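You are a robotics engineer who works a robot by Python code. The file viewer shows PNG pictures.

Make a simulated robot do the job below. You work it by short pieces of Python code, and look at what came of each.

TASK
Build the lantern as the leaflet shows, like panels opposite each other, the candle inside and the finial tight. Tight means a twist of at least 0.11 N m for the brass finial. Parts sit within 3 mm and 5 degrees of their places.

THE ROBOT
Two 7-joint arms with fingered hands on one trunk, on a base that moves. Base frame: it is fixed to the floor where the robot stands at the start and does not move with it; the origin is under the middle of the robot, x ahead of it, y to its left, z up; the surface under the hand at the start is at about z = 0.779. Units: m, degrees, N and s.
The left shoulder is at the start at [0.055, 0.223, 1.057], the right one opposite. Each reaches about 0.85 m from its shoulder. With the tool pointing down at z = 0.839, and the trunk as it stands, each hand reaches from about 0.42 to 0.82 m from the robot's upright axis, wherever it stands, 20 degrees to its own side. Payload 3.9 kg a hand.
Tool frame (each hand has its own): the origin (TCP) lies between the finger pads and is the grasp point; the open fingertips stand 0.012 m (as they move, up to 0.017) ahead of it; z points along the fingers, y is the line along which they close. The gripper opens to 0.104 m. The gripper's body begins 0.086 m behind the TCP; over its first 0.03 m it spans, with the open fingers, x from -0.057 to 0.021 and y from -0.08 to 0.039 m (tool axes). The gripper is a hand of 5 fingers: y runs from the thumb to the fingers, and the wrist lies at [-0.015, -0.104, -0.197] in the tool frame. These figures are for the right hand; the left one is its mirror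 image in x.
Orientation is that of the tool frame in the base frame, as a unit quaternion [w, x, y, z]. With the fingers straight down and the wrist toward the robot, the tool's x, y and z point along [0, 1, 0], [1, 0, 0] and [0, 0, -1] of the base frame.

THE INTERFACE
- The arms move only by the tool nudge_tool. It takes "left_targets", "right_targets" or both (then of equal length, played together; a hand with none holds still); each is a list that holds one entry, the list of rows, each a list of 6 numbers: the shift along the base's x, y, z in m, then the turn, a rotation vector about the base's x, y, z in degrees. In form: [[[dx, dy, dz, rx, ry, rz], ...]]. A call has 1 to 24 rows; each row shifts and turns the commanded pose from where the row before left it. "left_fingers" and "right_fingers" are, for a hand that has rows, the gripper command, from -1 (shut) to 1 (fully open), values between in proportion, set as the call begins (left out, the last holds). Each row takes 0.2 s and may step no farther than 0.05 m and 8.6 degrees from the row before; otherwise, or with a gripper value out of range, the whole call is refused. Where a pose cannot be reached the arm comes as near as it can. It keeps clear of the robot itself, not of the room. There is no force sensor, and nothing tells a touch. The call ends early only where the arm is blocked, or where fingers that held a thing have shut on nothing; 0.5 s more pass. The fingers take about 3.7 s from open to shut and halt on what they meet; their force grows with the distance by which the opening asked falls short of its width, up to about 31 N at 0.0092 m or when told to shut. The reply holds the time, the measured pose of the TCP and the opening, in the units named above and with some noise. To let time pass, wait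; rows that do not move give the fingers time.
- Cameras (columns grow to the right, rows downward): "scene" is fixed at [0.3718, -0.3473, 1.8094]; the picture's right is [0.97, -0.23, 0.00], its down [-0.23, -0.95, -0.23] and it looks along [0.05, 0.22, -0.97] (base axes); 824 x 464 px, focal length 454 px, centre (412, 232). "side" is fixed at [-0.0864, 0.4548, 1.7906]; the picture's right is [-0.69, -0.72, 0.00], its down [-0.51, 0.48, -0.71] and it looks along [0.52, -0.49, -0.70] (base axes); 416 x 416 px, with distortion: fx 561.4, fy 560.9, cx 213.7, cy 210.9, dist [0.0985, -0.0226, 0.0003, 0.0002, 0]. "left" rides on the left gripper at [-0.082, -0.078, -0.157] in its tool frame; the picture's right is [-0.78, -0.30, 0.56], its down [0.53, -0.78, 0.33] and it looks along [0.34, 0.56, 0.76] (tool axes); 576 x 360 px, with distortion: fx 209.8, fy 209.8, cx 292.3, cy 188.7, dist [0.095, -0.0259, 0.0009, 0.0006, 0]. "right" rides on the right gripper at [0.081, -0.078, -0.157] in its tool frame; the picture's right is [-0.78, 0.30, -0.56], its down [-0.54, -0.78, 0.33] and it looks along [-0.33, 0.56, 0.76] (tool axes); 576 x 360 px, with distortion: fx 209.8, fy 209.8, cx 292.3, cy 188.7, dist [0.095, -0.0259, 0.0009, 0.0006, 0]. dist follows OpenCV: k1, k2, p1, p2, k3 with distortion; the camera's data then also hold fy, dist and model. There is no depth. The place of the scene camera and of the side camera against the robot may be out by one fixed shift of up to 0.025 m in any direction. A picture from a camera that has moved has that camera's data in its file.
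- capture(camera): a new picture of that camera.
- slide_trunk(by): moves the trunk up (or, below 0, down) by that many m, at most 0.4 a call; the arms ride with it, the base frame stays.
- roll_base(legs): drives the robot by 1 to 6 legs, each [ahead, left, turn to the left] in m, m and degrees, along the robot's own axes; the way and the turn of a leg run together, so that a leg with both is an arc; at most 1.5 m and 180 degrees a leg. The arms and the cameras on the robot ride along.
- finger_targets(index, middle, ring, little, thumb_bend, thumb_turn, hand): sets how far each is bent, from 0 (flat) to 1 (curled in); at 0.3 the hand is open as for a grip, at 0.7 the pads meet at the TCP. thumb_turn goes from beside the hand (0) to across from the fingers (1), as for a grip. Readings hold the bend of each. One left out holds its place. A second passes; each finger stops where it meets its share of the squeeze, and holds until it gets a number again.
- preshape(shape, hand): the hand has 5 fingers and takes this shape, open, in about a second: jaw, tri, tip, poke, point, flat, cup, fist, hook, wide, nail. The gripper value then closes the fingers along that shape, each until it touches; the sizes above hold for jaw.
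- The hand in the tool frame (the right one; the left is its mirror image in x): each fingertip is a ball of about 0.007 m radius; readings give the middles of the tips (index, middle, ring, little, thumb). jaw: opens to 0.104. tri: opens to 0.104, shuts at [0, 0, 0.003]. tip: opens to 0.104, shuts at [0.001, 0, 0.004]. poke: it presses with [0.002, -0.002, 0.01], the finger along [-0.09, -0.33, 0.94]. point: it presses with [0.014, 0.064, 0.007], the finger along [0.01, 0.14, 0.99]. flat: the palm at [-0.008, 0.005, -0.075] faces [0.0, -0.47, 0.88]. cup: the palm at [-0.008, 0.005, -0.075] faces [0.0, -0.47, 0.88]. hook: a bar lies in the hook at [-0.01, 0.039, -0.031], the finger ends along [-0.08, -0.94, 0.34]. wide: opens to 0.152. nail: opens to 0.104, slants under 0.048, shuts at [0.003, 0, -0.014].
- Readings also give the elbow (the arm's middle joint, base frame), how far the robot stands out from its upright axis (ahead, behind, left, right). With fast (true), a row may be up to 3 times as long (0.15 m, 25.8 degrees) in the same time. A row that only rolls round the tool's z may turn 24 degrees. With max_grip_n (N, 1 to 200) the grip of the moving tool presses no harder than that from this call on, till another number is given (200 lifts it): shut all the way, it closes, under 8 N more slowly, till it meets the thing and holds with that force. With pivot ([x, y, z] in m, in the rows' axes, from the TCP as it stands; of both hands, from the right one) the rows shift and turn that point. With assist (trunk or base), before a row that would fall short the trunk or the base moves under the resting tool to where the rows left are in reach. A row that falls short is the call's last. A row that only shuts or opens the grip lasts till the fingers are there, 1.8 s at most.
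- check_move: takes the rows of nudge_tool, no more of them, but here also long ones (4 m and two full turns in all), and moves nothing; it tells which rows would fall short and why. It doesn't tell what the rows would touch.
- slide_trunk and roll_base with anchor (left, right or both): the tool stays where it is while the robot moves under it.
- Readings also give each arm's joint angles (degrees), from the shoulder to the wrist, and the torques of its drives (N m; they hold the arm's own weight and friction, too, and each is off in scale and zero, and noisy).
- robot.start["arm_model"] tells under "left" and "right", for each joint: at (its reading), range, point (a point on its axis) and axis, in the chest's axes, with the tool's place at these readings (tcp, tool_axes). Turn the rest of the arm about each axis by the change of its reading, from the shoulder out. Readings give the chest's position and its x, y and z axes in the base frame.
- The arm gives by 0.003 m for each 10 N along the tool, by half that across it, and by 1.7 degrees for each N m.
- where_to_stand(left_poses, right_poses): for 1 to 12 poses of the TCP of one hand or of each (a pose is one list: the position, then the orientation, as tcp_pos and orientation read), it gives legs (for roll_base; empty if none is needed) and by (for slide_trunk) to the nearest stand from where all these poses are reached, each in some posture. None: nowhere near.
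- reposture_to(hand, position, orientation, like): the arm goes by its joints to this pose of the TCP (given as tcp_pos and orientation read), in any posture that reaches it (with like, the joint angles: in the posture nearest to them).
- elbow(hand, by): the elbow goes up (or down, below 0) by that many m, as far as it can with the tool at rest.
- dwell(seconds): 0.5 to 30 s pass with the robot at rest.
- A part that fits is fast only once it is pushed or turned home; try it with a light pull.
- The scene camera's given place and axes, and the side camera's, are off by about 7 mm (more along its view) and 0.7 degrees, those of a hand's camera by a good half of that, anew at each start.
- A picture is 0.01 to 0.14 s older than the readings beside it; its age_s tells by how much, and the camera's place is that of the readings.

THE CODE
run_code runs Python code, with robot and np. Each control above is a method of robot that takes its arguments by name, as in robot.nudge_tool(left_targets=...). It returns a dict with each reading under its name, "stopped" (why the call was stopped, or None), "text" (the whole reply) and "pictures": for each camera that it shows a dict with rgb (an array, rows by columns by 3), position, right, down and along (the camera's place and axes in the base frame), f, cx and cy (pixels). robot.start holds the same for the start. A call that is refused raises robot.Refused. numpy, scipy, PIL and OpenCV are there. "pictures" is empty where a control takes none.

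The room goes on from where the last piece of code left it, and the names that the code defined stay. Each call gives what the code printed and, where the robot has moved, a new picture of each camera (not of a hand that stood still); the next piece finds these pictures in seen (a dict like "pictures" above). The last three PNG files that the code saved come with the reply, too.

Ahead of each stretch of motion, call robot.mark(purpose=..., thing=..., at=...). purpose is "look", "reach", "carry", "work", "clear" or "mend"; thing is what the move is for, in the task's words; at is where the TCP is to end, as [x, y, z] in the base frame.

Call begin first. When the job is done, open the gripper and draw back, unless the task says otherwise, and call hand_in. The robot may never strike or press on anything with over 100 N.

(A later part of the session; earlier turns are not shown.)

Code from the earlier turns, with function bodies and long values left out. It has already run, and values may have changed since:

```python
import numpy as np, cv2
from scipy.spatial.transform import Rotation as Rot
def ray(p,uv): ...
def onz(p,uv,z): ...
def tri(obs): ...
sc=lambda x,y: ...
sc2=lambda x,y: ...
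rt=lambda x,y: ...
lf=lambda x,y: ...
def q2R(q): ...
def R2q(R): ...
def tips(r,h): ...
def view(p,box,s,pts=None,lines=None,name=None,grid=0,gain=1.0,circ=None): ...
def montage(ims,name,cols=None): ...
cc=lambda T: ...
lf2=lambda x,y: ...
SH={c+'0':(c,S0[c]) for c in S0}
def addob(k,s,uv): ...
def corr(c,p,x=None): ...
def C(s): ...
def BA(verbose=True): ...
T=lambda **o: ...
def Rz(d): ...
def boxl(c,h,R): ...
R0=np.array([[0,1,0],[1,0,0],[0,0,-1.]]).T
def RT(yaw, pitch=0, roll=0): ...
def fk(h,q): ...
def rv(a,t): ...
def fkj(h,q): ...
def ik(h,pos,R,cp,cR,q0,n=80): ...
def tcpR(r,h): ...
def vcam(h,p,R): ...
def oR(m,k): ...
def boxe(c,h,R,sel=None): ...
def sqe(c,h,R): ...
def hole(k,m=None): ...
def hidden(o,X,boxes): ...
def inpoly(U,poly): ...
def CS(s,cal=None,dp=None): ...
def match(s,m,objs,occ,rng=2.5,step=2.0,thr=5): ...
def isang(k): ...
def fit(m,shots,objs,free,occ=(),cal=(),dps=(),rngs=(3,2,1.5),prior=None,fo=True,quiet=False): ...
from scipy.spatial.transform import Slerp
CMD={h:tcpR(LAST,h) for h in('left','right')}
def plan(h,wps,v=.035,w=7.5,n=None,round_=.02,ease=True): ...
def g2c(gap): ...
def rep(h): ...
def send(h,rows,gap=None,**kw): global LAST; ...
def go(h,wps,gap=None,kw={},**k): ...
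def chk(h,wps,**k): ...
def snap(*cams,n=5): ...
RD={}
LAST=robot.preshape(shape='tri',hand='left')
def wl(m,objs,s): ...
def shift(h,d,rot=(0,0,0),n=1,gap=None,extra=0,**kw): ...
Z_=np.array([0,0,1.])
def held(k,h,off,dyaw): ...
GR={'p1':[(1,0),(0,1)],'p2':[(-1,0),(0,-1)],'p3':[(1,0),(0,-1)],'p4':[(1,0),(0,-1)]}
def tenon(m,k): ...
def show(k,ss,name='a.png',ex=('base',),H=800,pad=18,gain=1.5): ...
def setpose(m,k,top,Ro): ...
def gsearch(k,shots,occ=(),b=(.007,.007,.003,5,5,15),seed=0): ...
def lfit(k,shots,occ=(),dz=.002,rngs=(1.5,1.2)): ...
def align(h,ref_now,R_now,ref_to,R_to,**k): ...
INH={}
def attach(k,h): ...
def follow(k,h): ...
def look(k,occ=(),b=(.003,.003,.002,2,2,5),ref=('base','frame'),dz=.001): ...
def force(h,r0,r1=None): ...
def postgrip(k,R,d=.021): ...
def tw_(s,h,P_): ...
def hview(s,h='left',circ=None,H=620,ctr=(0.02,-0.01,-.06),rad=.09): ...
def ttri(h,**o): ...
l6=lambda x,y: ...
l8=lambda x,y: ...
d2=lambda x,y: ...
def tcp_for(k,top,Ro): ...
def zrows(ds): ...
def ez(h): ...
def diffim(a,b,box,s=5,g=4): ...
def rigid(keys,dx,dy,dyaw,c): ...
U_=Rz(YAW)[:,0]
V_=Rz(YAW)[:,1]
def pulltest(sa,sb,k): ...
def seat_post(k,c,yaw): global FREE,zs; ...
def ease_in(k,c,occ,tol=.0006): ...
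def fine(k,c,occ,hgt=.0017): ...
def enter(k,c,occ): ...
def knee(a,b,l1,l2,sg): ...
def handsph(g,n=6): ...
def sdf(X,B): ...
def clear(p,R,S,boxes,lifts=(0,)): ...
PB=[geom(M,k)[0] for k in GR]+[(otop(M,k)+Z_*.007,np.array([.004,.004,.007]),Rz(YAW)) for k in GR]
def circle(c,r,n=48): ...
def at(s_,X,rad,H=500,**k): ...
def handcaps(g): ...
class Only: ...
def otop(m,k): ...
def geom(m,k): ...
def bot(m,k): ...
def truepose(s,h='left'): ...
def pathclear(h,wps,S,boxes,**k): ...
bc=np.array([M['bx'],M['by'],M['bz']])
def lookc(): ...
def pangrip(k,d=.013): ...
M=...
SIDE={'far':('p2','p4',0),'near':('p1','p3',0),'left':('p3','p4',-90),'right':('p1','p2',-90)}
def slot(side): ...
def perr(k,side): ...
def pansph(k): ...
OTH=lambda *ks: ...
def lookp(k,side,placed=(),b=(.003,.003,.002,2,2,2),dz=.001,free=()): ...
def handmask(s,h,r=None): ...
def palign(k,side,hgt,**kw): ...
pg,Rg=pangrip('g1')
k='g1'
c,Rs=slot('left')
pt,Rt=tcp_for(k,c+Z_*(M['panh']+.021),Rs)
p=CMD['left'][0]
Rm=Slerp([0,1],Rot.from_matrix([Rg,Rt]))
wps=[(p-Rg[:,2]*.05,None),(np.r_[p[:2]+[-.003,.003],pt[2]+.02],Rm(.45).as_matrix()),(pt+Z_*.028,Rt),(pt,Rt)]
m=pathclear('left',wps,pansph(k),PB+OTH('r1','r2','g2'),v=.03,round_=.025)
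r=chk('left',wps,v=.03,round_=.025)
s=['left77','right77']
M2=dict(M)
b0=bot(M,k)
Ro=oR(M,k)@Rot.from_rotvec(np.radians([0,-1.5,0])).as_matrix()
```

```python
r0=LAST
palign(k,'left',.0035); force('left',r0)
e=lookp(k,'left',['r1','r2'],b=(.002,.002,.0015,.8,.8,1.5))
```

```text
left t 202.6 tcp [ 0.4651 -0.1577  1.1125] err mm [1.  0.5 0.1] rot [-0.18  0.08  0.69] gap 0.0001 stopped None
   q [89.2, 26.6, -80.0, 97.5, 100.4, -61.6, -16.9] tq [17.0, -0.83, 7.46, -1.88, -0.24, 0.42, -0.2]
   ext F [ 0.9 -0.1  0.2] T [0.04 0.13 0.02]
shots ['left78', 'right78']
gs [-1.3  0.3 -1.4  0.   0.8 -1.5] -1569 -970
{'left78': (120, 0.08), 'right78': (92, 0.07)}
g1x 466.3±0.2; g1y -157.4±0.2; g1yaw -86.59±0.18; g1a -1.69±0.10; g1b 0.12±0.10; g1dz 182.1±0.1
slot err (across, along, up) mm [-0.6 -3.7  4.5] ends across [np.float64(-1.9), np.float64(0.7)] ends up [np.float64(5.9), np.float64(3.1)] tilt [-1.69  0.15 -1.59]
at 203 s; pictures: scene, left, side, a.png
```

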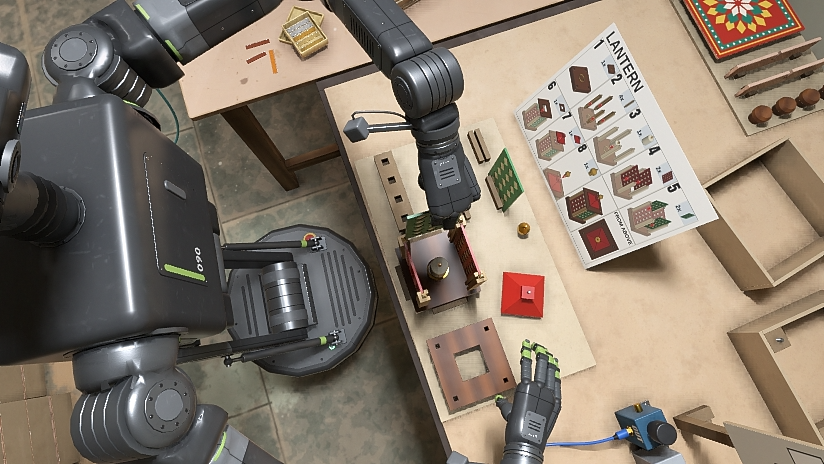

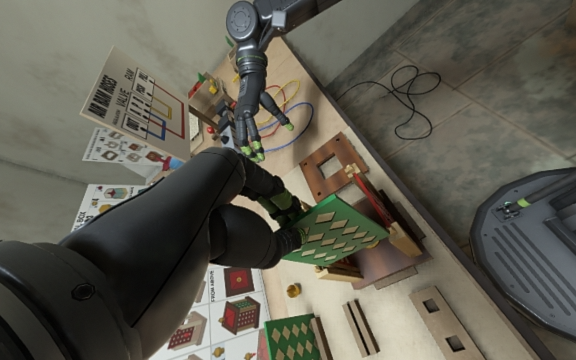

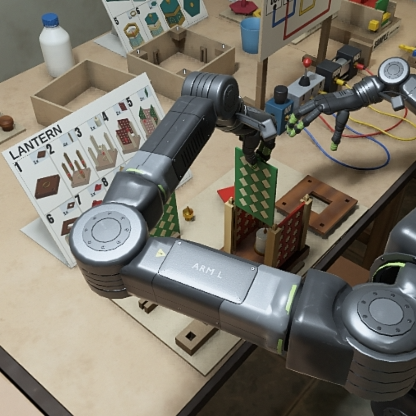

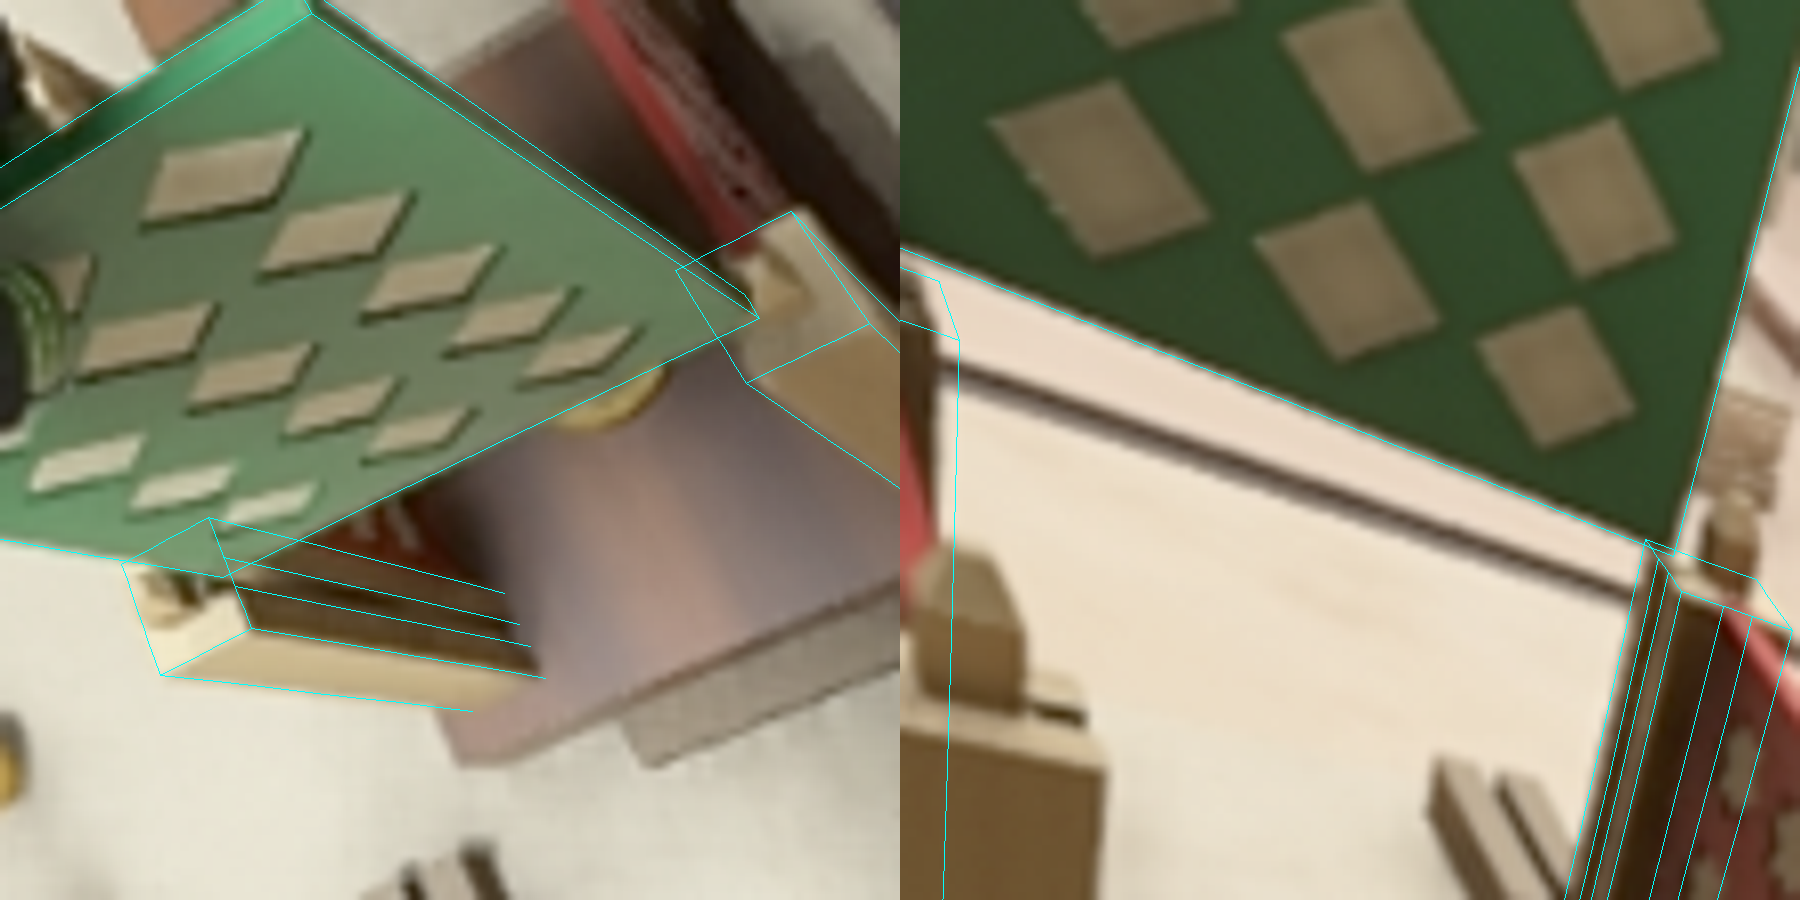

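```python
t3=otop(M,'p3')+Z_*.005
montage([at(a,t3,.03,H=800,gain=1.6,lines=wl(M,['p3'],a)) for a in ('right77','right78')],'a.png')
montage([at(a,np.r_[bc[:2],.88],.14,H=900,gain=1.3,lines=wl(M,['base',*GR],a)) for a in ('right77','right78')],'b.png')
```

```text
at 203 s; pictures: a.png, b.png
```

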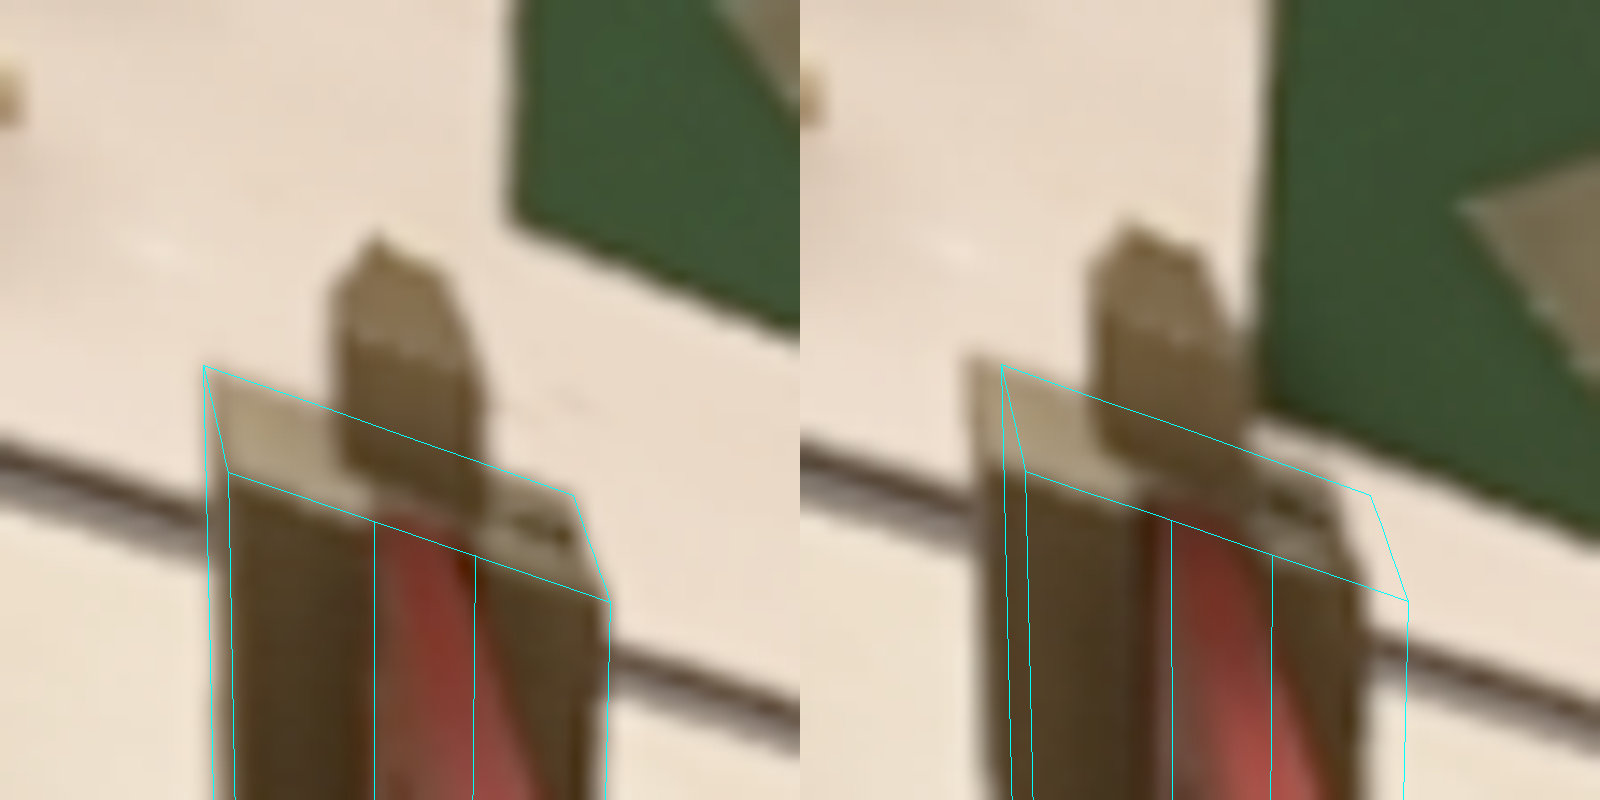

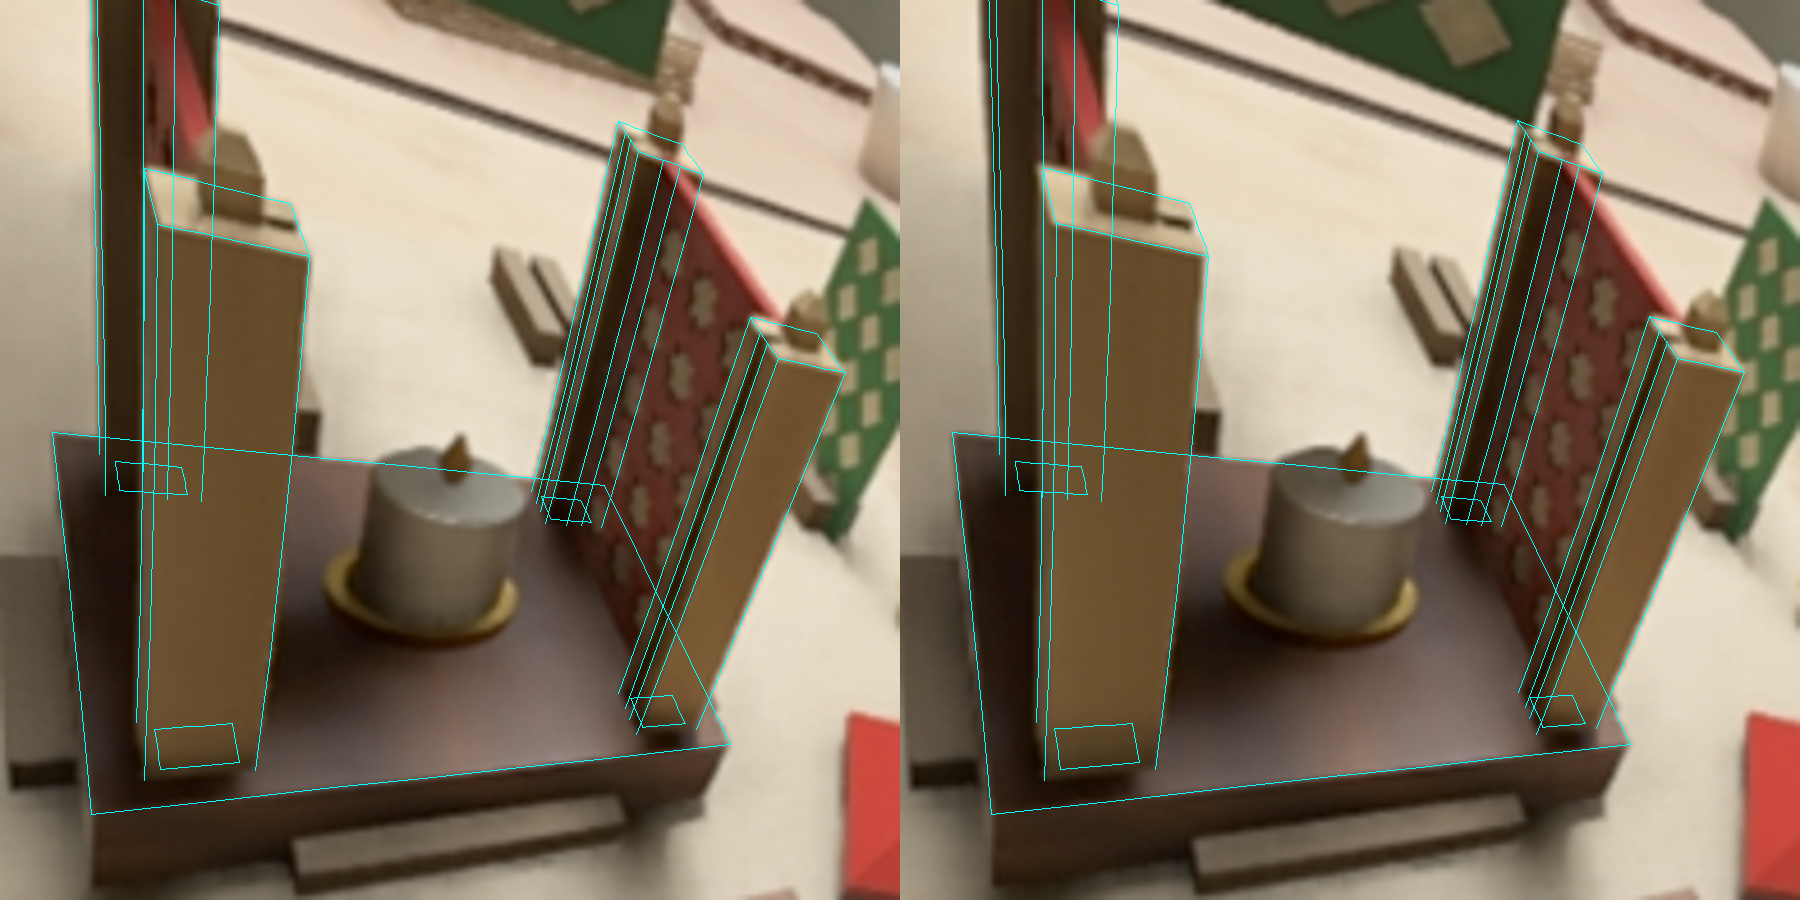

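```python
palign(k,'left',.0045)
e=lookp(k,'left',['r1','r2'],b=(.002,.002,.0015,1.5,.8,1.5))
montage([at(a,c,.09,H=900,lines=wl(M,[k,'p3','p4'],a),gain=1.4) for a in list(SH)[-2:]],'a.png')
```

```text
left t 203.8 tcp [ 0.4647 -0.1572  1.112 ] err mm [ 1.   1.3 -0.5] rot [-0.6   0.05  0.38] gap 0.0001 stopped None
   q [91.5, 27.6, -82.3, 99.6, 99.5, -58.8, -14.6] tq [16.99, -0.82, 7.51, -2.39, -0.31, 0.37, -0.24]
shots ['left79', 'right79']
gs [-0.8 -0.3  0.3  0.4 -0.1  0.3] -1666 -1520
{'left79': (120, 0.11), 'right79': (89, 0.06)}
g1x 465.0±0.2; g1y -157.2±0.2; g1yaw -84.83±0.19; g1a 0.06±0.11; g1b -0.11±0.11; g1dz 181.6±0.1
slot err (across, along, up) mm [-0.2 -0.5  4. ] ends across [np.float64(-0.1), np.float64(-0.3)] ends up [np.float64(3.9), np.float64(4.0)] tilt [ 0.06 -0.11  0.17]
at 204 s; pictures: scene, side, a.png
```

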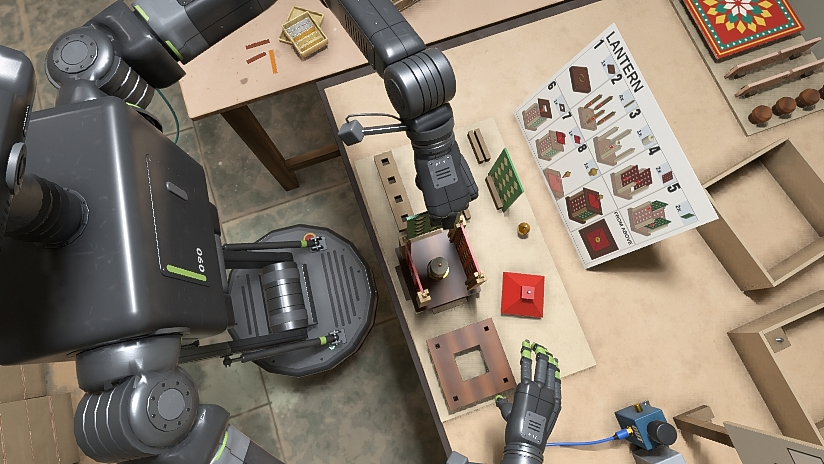

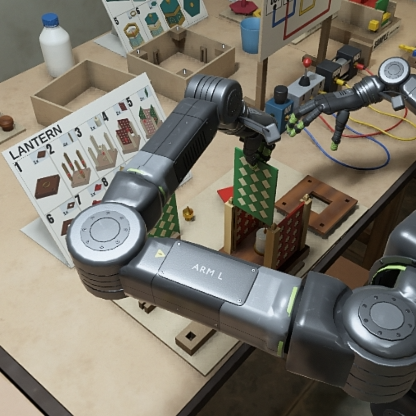

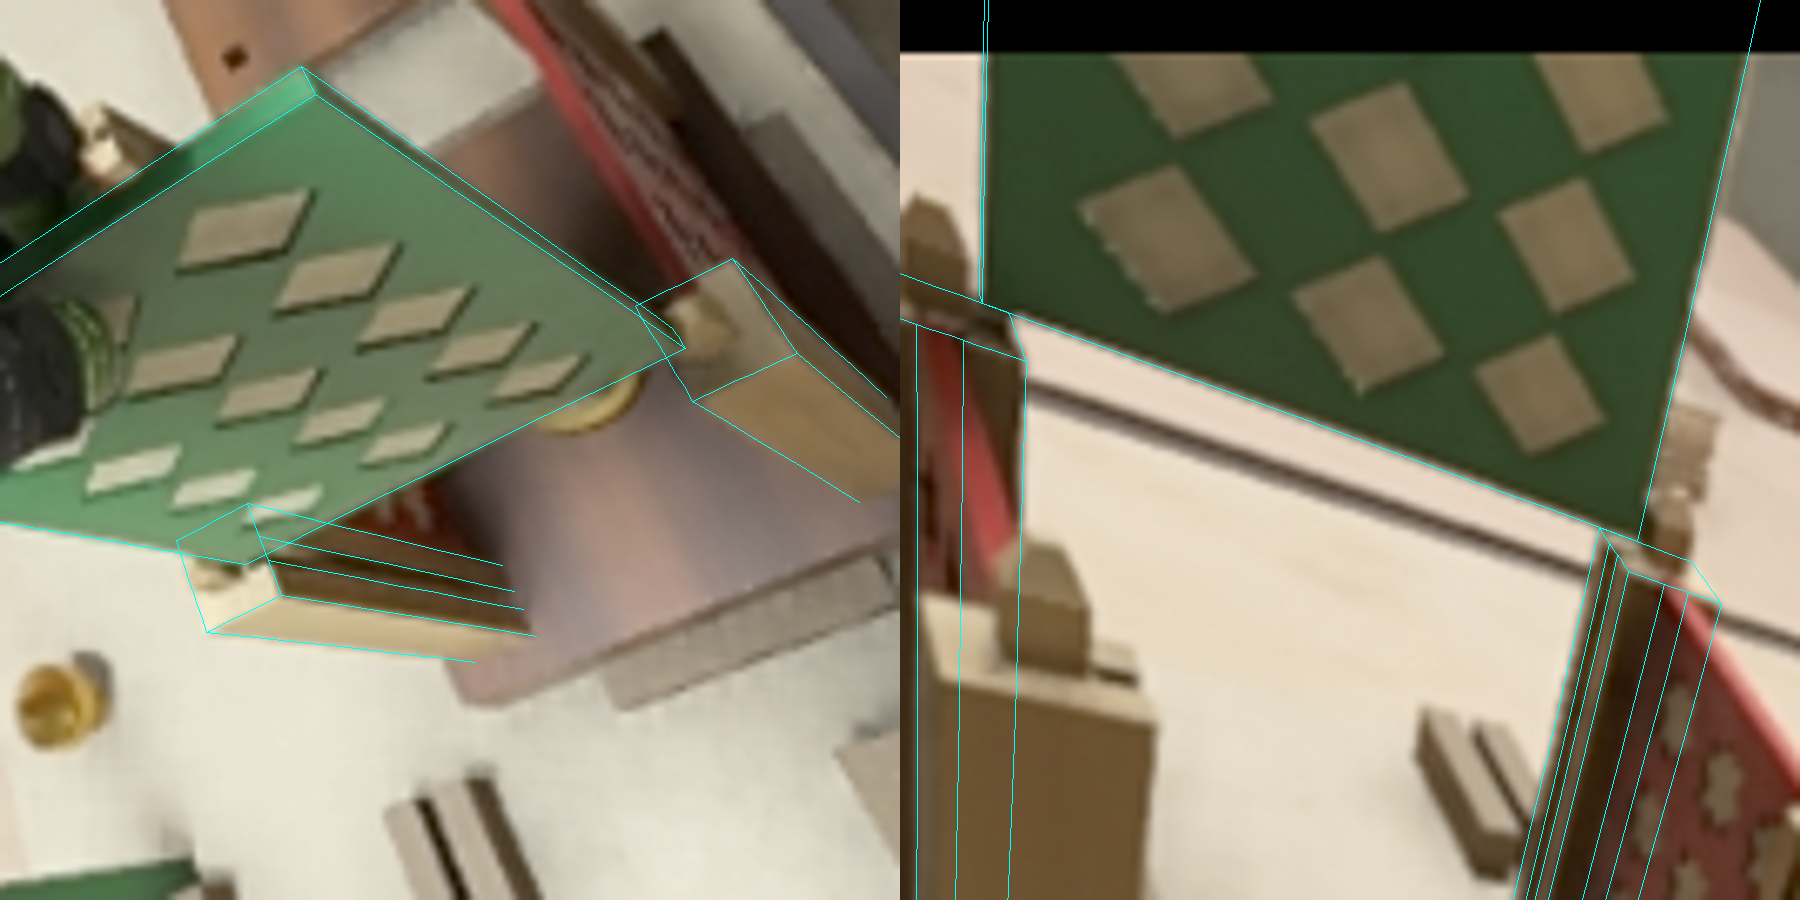

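```python
def lookq(k,side,placed):
    e=lookp(k,side,placed,b=(.002,.002,.002,1.5,.8,1.5)); c,_=slot(side)
    montage([at(a,c,.095,H=900,lines=wl(M,[k,*SIDE[side][:2]],a),gain=1.4) for a in list(SH)[-2:]],'a.png'); return e
r0=LAST
d=U_*.0005+V_*.0002
send('left',[[float(d[0]),float(d[1]),-.002,0,0,0]]+zrows([-.002,-.002,-.002]))
print(ez('left')); force('left',r0)
e=lookq(k,'left',['r1','r2'])
```

```text
left t 204.8 tcp [ 0.4654 -0.1572  1.1075] err mm [1.2 1.  3. ] rot [-0.82 -0.07  0.38] gap 0.0001 stopped None
   q [90.9, 27.7, -82.3, 99.7, 99.0, -58.4, -14.7] tq [14.36, -1.52, 4.74, -2.14, -0.55, -0.34, -0.24]
0.0030209444843141142
   ext F [0.  1.4 6.5] T [-0.28  0.03 -0.09]
shots ['left80', 'right80']
gs [ 0.4 -0.2  1.4  0.6  0.4  1.5] -1611 -1242
{'left80': (118, 0.08), 'right80': (83, 0.07)}
g1x 466.3±0.2; g1y -157.0±0.2; g1yaw -82.20±0.19; g1a -0.25±0.11; g1b -0.05±0.11; g1dz 178.4±0.1
slot err (across, along, up) mm [-0.4  0.1  0.7] ends across [np.float64(1.9), np.float64(-2.8)] ends up [np.float64(0.9), np.float64(0.5)] tilt [-0.25 -0.05  2.81]
at 205 s; pictures: scene, left, side, a.png
```

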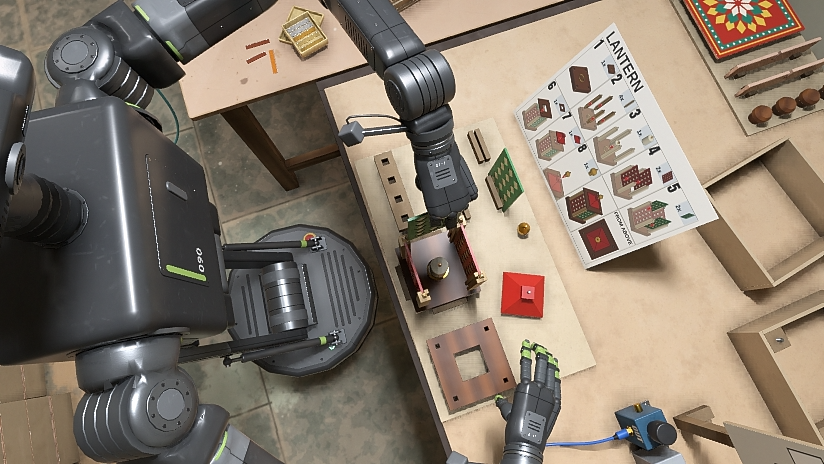

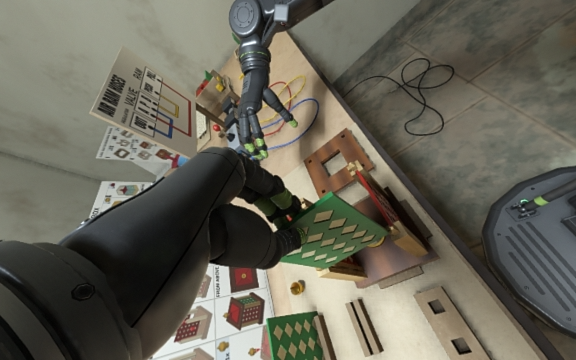

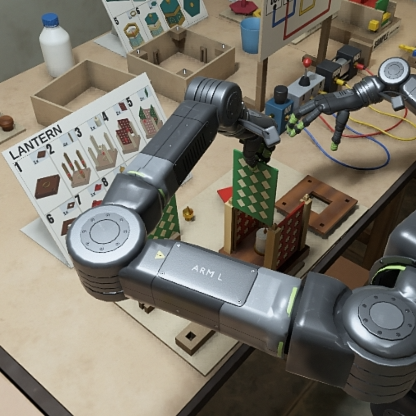

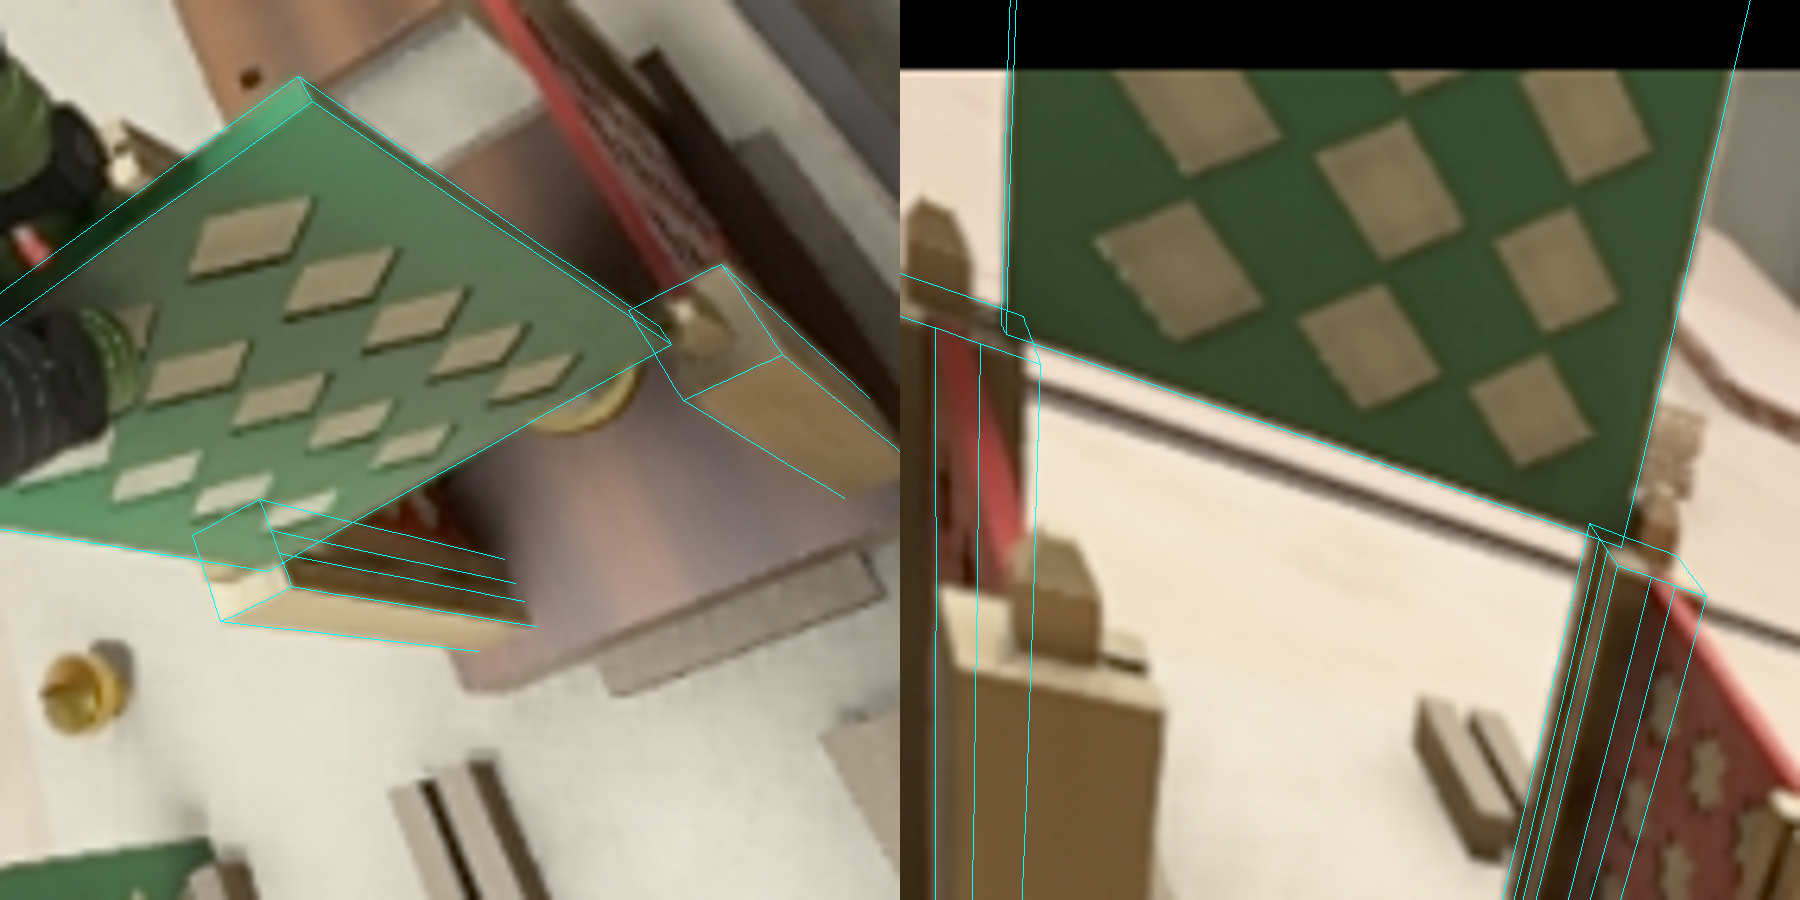

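```python
print(list(RD)[-5:])
for i in list(RD)[-18:]:
    r=RD[i]; ft=np.array(r['left_fingertips'])*1000
    print(i,r['time_s'],r['left_finger_gap'],r['left_bend'],ft[[0,1,4]].round(1).tolist())
```

```text
[76, 77, 78, 79, 80]
63 159.5 0.0006 [0.7, 0.7, 1.0, 1.0, 0.7, 1.0] [[-7.7, 7.1, 4.4], [8.5, 5.8, 3.7], [0.4, -7.1, 2.1]]
64 161.1 0.0006 [0.7, 0.7, 1.0, 1.0, 0.7, 1.0] [[-7.7, 7.1, 4.4], [8.5, 5.8, 3.7], [0.4, -7.1, 2.1]]
65 162.4 0.0006 [0.7, 0.7, 1.0, 1.0, 0.7, 1.0] [[-7.7, 7.1, 4.4], [8.5, 5.8, 3.7], [0.4, -7.1, 2.1]]
66 166.7 0.0 [0.7, 0.7, 1.0, 1.0, 0.7, 1.0] [[-7.7, 7.1, 4.4], [8.5, 5.8, 3.7], [0.0, -6.9, 2.7]]
67 168.0 0.0 [0.7, 0.7, 1.0, 1.0, 0.7, 1.0] [[-7.7, 7.1, 4.4], [8.5, 5.8, 3.7], [0.0, -6.9, 2.7]]
68 173.0 0.0212 [0.62, 0.62, 0.95, 0.96, 0.62, 1.0] [[-8.4, 17.5, 4.6], [9.2, 16.9, 3.7], [-0.1, -19.2, 3.1]]
69 176.2 0.0001 [0.7, 0.7, 0.98, 1.0, 0.7, 1.0] [[-8.1, 6.6, 4.1], [8.8, 6.0, 3.5], [-0.4, -7.0, 2.5]]
70 180.9 0.0001 [0.7, 0.7, 1.0, 1.0, 0.7, 1.0] [[-8.9, 6.5, 4.2], [8.8, 6.0, 3.5], [-0.4, -7.0, 2.5]]
71 182.3 0.0001 [0.7, 0.7, 1.0, 1.0, 0.7, 1.0] [[-8.9, 6.5, 4.2], [10.5, 5.6, 3.8], [-0.4, -7.0, 2.5]]
72 183.3 0.0001 [0.7, 0.7, 1.0, 1.0, 0.7, 1.0] [[-8.9, 6.5, 4.2], [10.5, 5.6, 3.8], [-0.4, -7.0, 2.5]]
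73 184.4 0.0001 [0.7, 0.7, 1.0, 1.0, 0.7, 1.0] [[-8.2, 7.2, 3.4], [10.5, 5.6, 3.8], [0.6, -7.0, 2.6]]
74 186.4 0.0001 [0.7, 0.7, 1.0, 1.0, 0.7, 1.0] [[-8.2, 7.2, 3.4], [10.5, 5.6, 3.8], [0.6, -7.0, 2.6]]
75 188.5 0.0001 [0.7, 0.7, 1.0, 1.0, 0.7, 1.0] [[-8.2, 7.2, 3.4], [10.5, 5.6, 3.8], [0.6, -7.0, 2.6]]
76 194.3 0.0201 [0.62, 0.61, 0.95, 0.96, 0.62, 1.0] [[-9.1, 17.7, 4.2], [8.0, 18.8, 3.7], [0.1, -18.6, 2.7]]
77 201.3 0.0001 [0.7, 0.7, 1.0, 1.0, 0.7, 1.0] [[-8.9, 7.0, 4.1], [8.8, 5.9, 4.1], [-0.3, -6.5, 3.4]]
78 202.6 0.0001 [0.7, 0.7, 1.0, 1.0, 0.7, 1.0] [[-8.0, 5.5, 3.2], [7.1, 5.8, 5.3], [-0.3, -6.5, 3.4]]
79 203.8 0.0001 [0.7, 0.7, 1.0, 1.0, 0.7, 1.0] [[-8.8, 5.9, 5.0], [7.1, 5.8, 5.3], [-0.3, -6.5, 3.4]]
80 204.8 0.0001 [0.7, 0.7, 1.0, 1.0, 0.7, 1.0] [[-8.8, 5.9, 5.0], [10.2, 6.4, 4.1], [1.7, -7.1, 2.4]]
at 205 s; pictures: none, as the robot has not moved
```

```python
robot.mark(purpose='mend',thing='green panel',at=[float(c[0]),float(c[1]),1.11])
send('left',[[0,0,.003,0,0,0],[0,0,.003,0,0,-.7],[0,0,0,0,0,-1.5]],max_grip_n=7)
e=lookq(k,'left',['r1','r2']); print(LAST['left_finger_gap'],(np.array(LAST['left_fingertips'])*1000)[[0,1,4]].round(1).tolist())
```

```text
left t 205.8 tcp [ 0.4648 -0.1574  1.1078] err mm [ 0.6  0.8 -2.7] rot [-0.22  0.27  0.52] gap 0.0001 stopped None
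   q [90.8, 27.1, -81.7, 98.5, 100.7, -59.9, -17.5] tq [17.12, -1.49, 7.58, -2.31, -0.28, 0.33, -0.26]
shots ['left81', 'right81']
gs [ 0.5  0.5  0.6 -0.5 -0.8 -0.7] -1673 -1227
{'left81': (120, 0.1), 'right81': (87, 0.09)}
g1x 466.0±0.2; g1y -156.9±0.2; g1yaw -84.95±0.20; g1a 0.43±0.11; g1b -0.01±0.11; g1dz 179.1±0.1
slot err (across, along, up) mm [-0.6  1.6  1.4] ends across [np.float64(-0.6), np.float64(-0.7)] ends up [np.float64(1.0), np.float64(1.7)] tilt [ 0.43 -0.01  0.05]
0.0001 [[-8.9, 6.7, 4.7], [8.6, 5.6, 5.6], [0.5, -7.6, 4.6]]
at 206 s; pictures: scene, side, a.png
```

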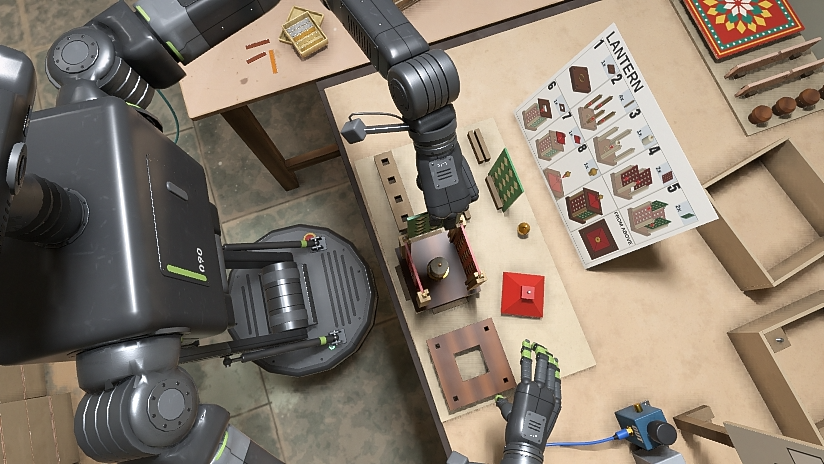

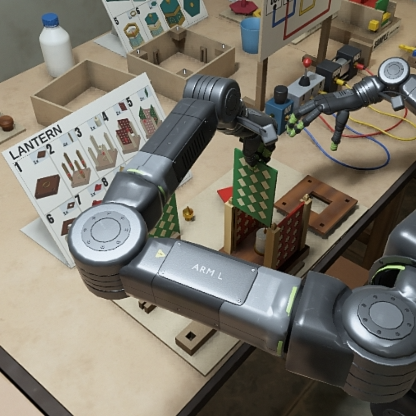

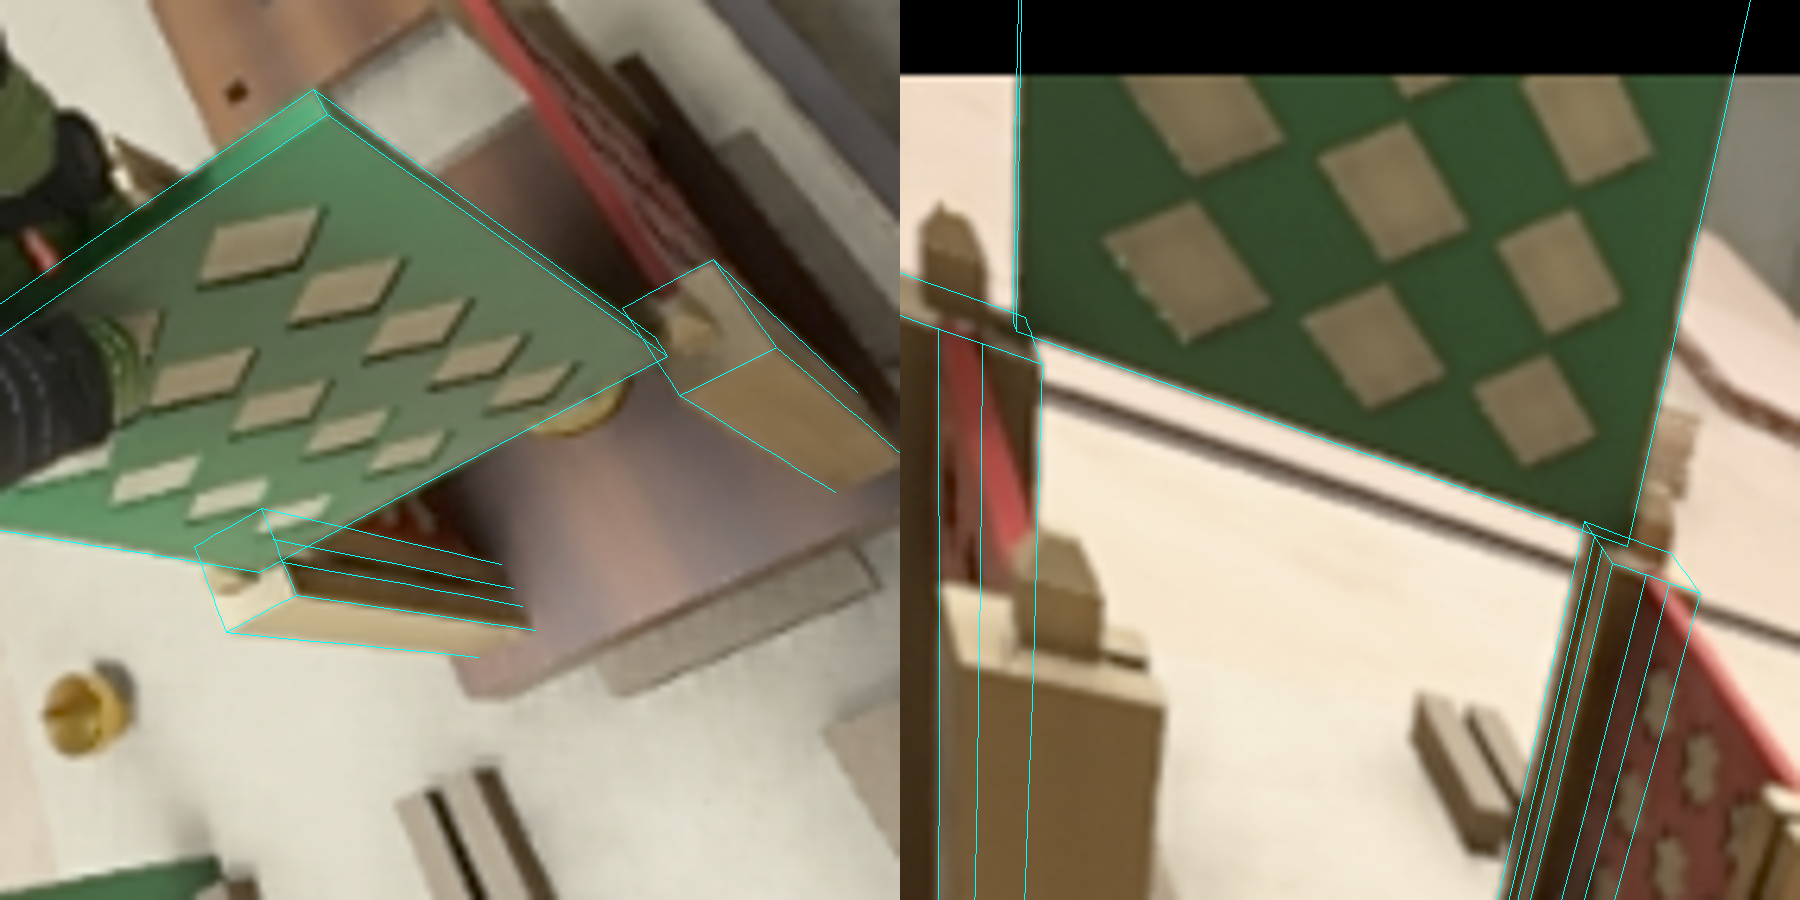

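```python
robot.mark(purpose='carry',thing='green panel',at=[float(c[0]),float(c[1]),0.958])
r0=LAST
d=-U_*.0013-V_*.0005
send('left',[[float(d[0]),float(d[1]),0,0,0,0]]+zrows([-.001,-.002,-.002]))
print(ez('left')); force('left',r0)
e=lookq(k,'left',['r1','r2']); print(LAST['left_finger_gap'],(np.array(LAST['left_fingertips'])*1000)[[0,1,4]].round(1).tolist())
```

```text
left t 207.1 tcp [ 0.4643 -0.1579  1.1051] err mm [ 1.4  1.  -0.4] rot [-0.22  0.27  0.52] gap 0.0001 stopped None
   q [90.4, 27.2, -81.9, 98.8, 100.2, -59.5, -17.4] tq [17.1, -1.44, 7.45, -2.21, -0.29, 0.41, -0.2]
-0.00037905551568573337
   ext F [0.1 0.3 0.4] T [ 0.04  0.04 -0.09]
shots ['left82', 'right82']
gs [-1.  -0.2 -1.4  0.1  0.   0. ] -1607 -1250
{'left82': (120, 0.11), 'right82': (84, 0.09)}
g1x 464.5±0.2; g1y -158.1±0.2; g1yaw -85.31±0.20; g1a 0.44±0.12; g1b 0.32±0.11; g1dz 174.8±0.1
slot err (across, along, up) mm [-0.5 -0.  -2.9] ends across [np.float64(-0.7), np.float64(-0.2)] ends up [np.float64(-3.3), np.float64(-2.5)] tilt [ 0.44  0.32 -0.3 ]
0.0001 [[-8.9, 6.7, 4.7], [8.6, 5.6, 5.6], [0.5, -7.6, 4.6]]
at 207 s; pictures: scene, left, side, a.png
```

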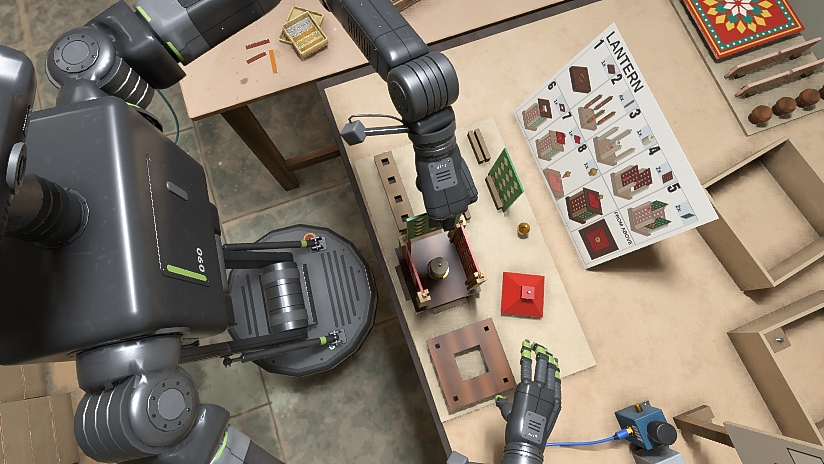

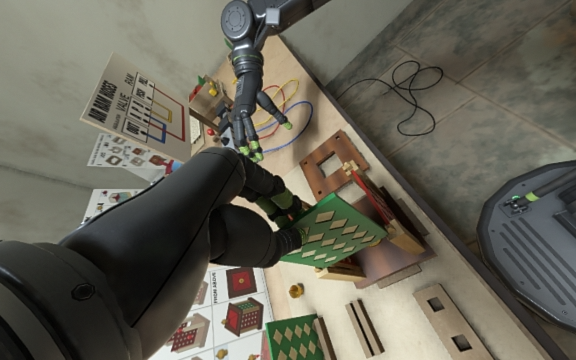

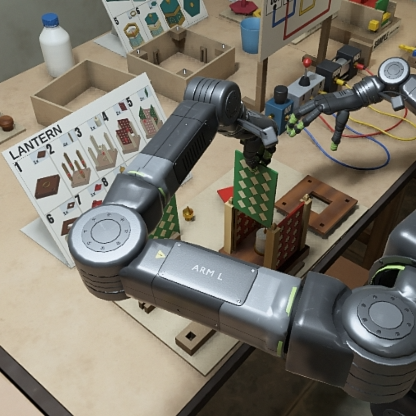

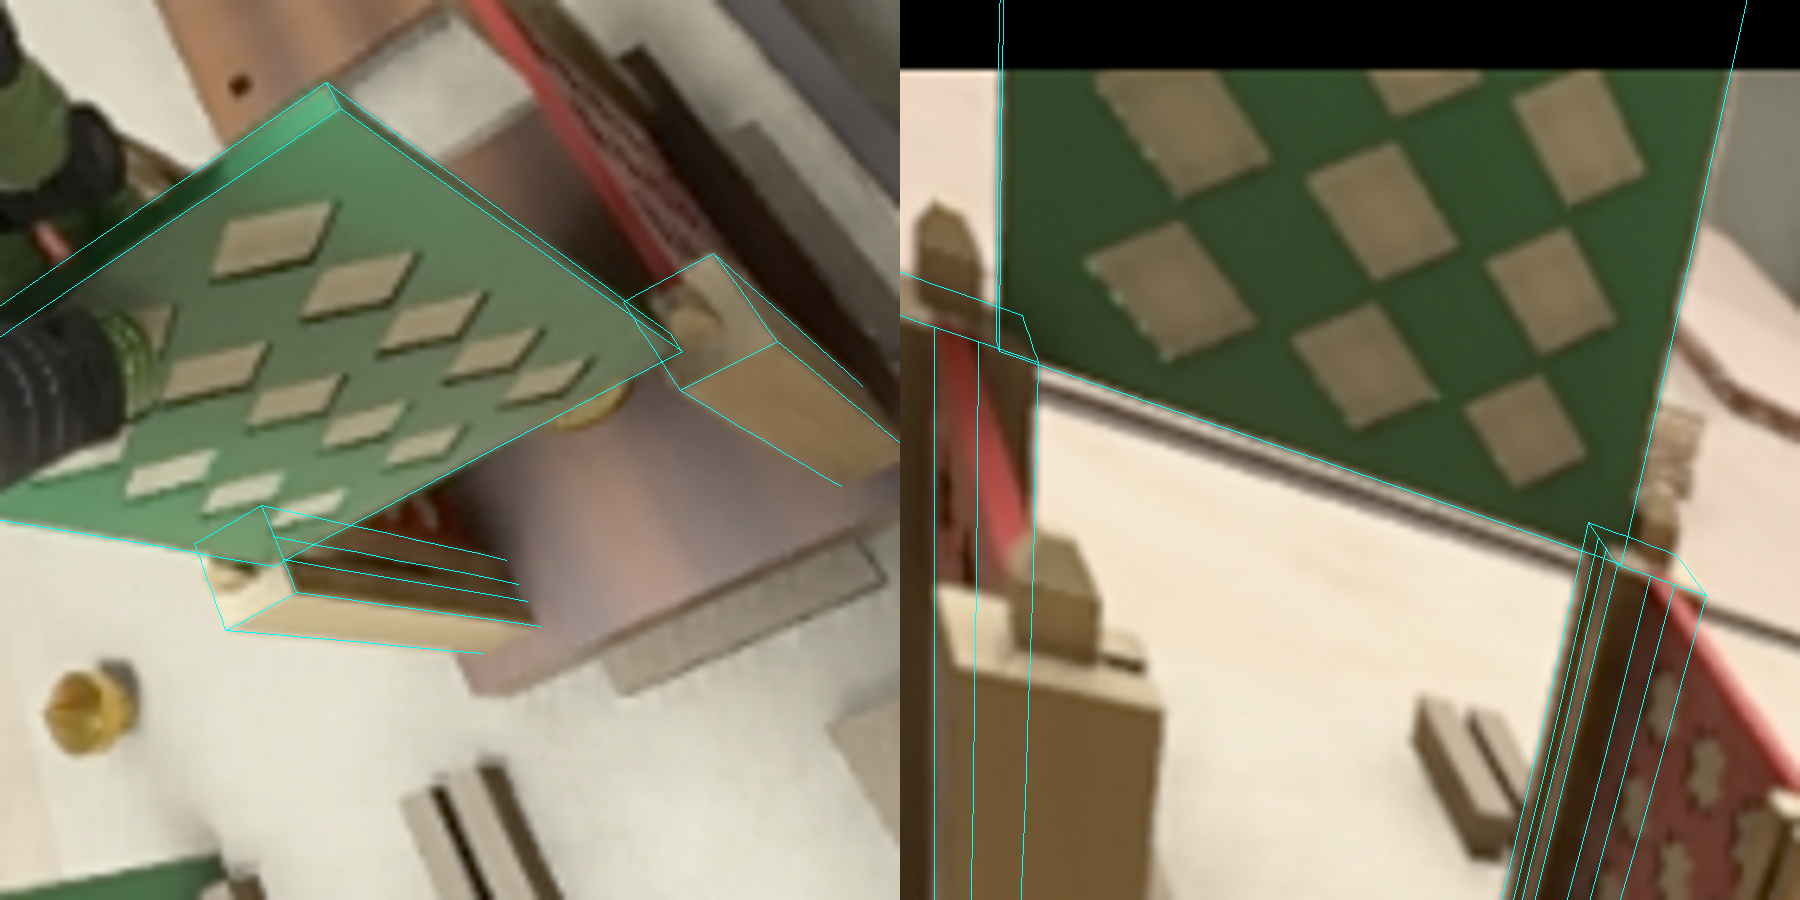

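```python
r0=LAST
rows=zrows([-.002,-.004,-.007,-.009,-.01,-.01,-.01,-.008])
send('left',rows)
print(ez('left')); F=force('left',r0)
e=lookq(k,'left',['r1','r2'])
if abs(F[2])<3 and ez('left')<.001 and abs(e[0][0])<.002 and e[0][2]<-.06:
    r0=LAST
    send('left',zrows([-.008,-.011,-.011,-.011,-.011,-.011,-.008,-.006,-.004]))
    print(ez('left')); F=force('left',r0)
    s=snap('left','right',n=4)
    montage([at(s[0],c,.09,H=900,gain=1.4),at(s[1],np.r_[bc[:2],.9],.14,H=900,gain=1.3)],'b.png')
```

```text
left t 209.1 tcp [ 0.4644 -0.1586  1.0439] err mm [ 1.5  0.3 -1.6] rot [-0.22  0.27  0.52] gap 0.0001 stopped None
   q [84.1, 27.4, -84.7, 99.4, 94.5, -54.9, -18.6] tq [17.46, -0.48, 7.51, -1.43, -0.35, 0.46, -0.24]
-0.0015790555156858233
   ext F [ 2.  -1.8 -0.5] T [ 0.32  0.43 -0.19]
shots ['left83', 'right83']
gs [-0.3  0.5  1.3 -0.   0.2  0.7] -1228 -1091
{'left83': (83, 0.06), 'right83': (60, 0.09)}
g1x 464.2±0.2; g1y -158.8±0.2; g1yaw -85.24±0.32; g1a 0.37±0.22; g1b 0.42±0.12; g1dz 114.8±0.2
slot err (across, along, up) mm [ -0.   -0.6 -62.9] ends across [np.float64(-0.2), np.float64(0.2)] ends up [np.float64(-63.2), np.float64(-62.6)] tilt [ 0.37  0.42 -0.23]
left t 211.4 tcp [ 0.4641 -0.1577  0.9635] err mm [ 1.2  1.2 -1. ] rot [-0.21  0.16  0.52] gap 0.0001 stopped None
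   q [75.8, 26.9, -88.8, 96.7, 88.2, -48.2, -22.0] tq [17.25, -1.64, 7.12, -0.58, -0.37, 0.4, -0.14]
-0.0009790555156861114
   ext F [1.5 2.3 0.5] T [-0.46  0.25 -0.24]
shots ['left84', 'right84']
at 211 s; pictures: scene, left, side, a.png, b.png
```

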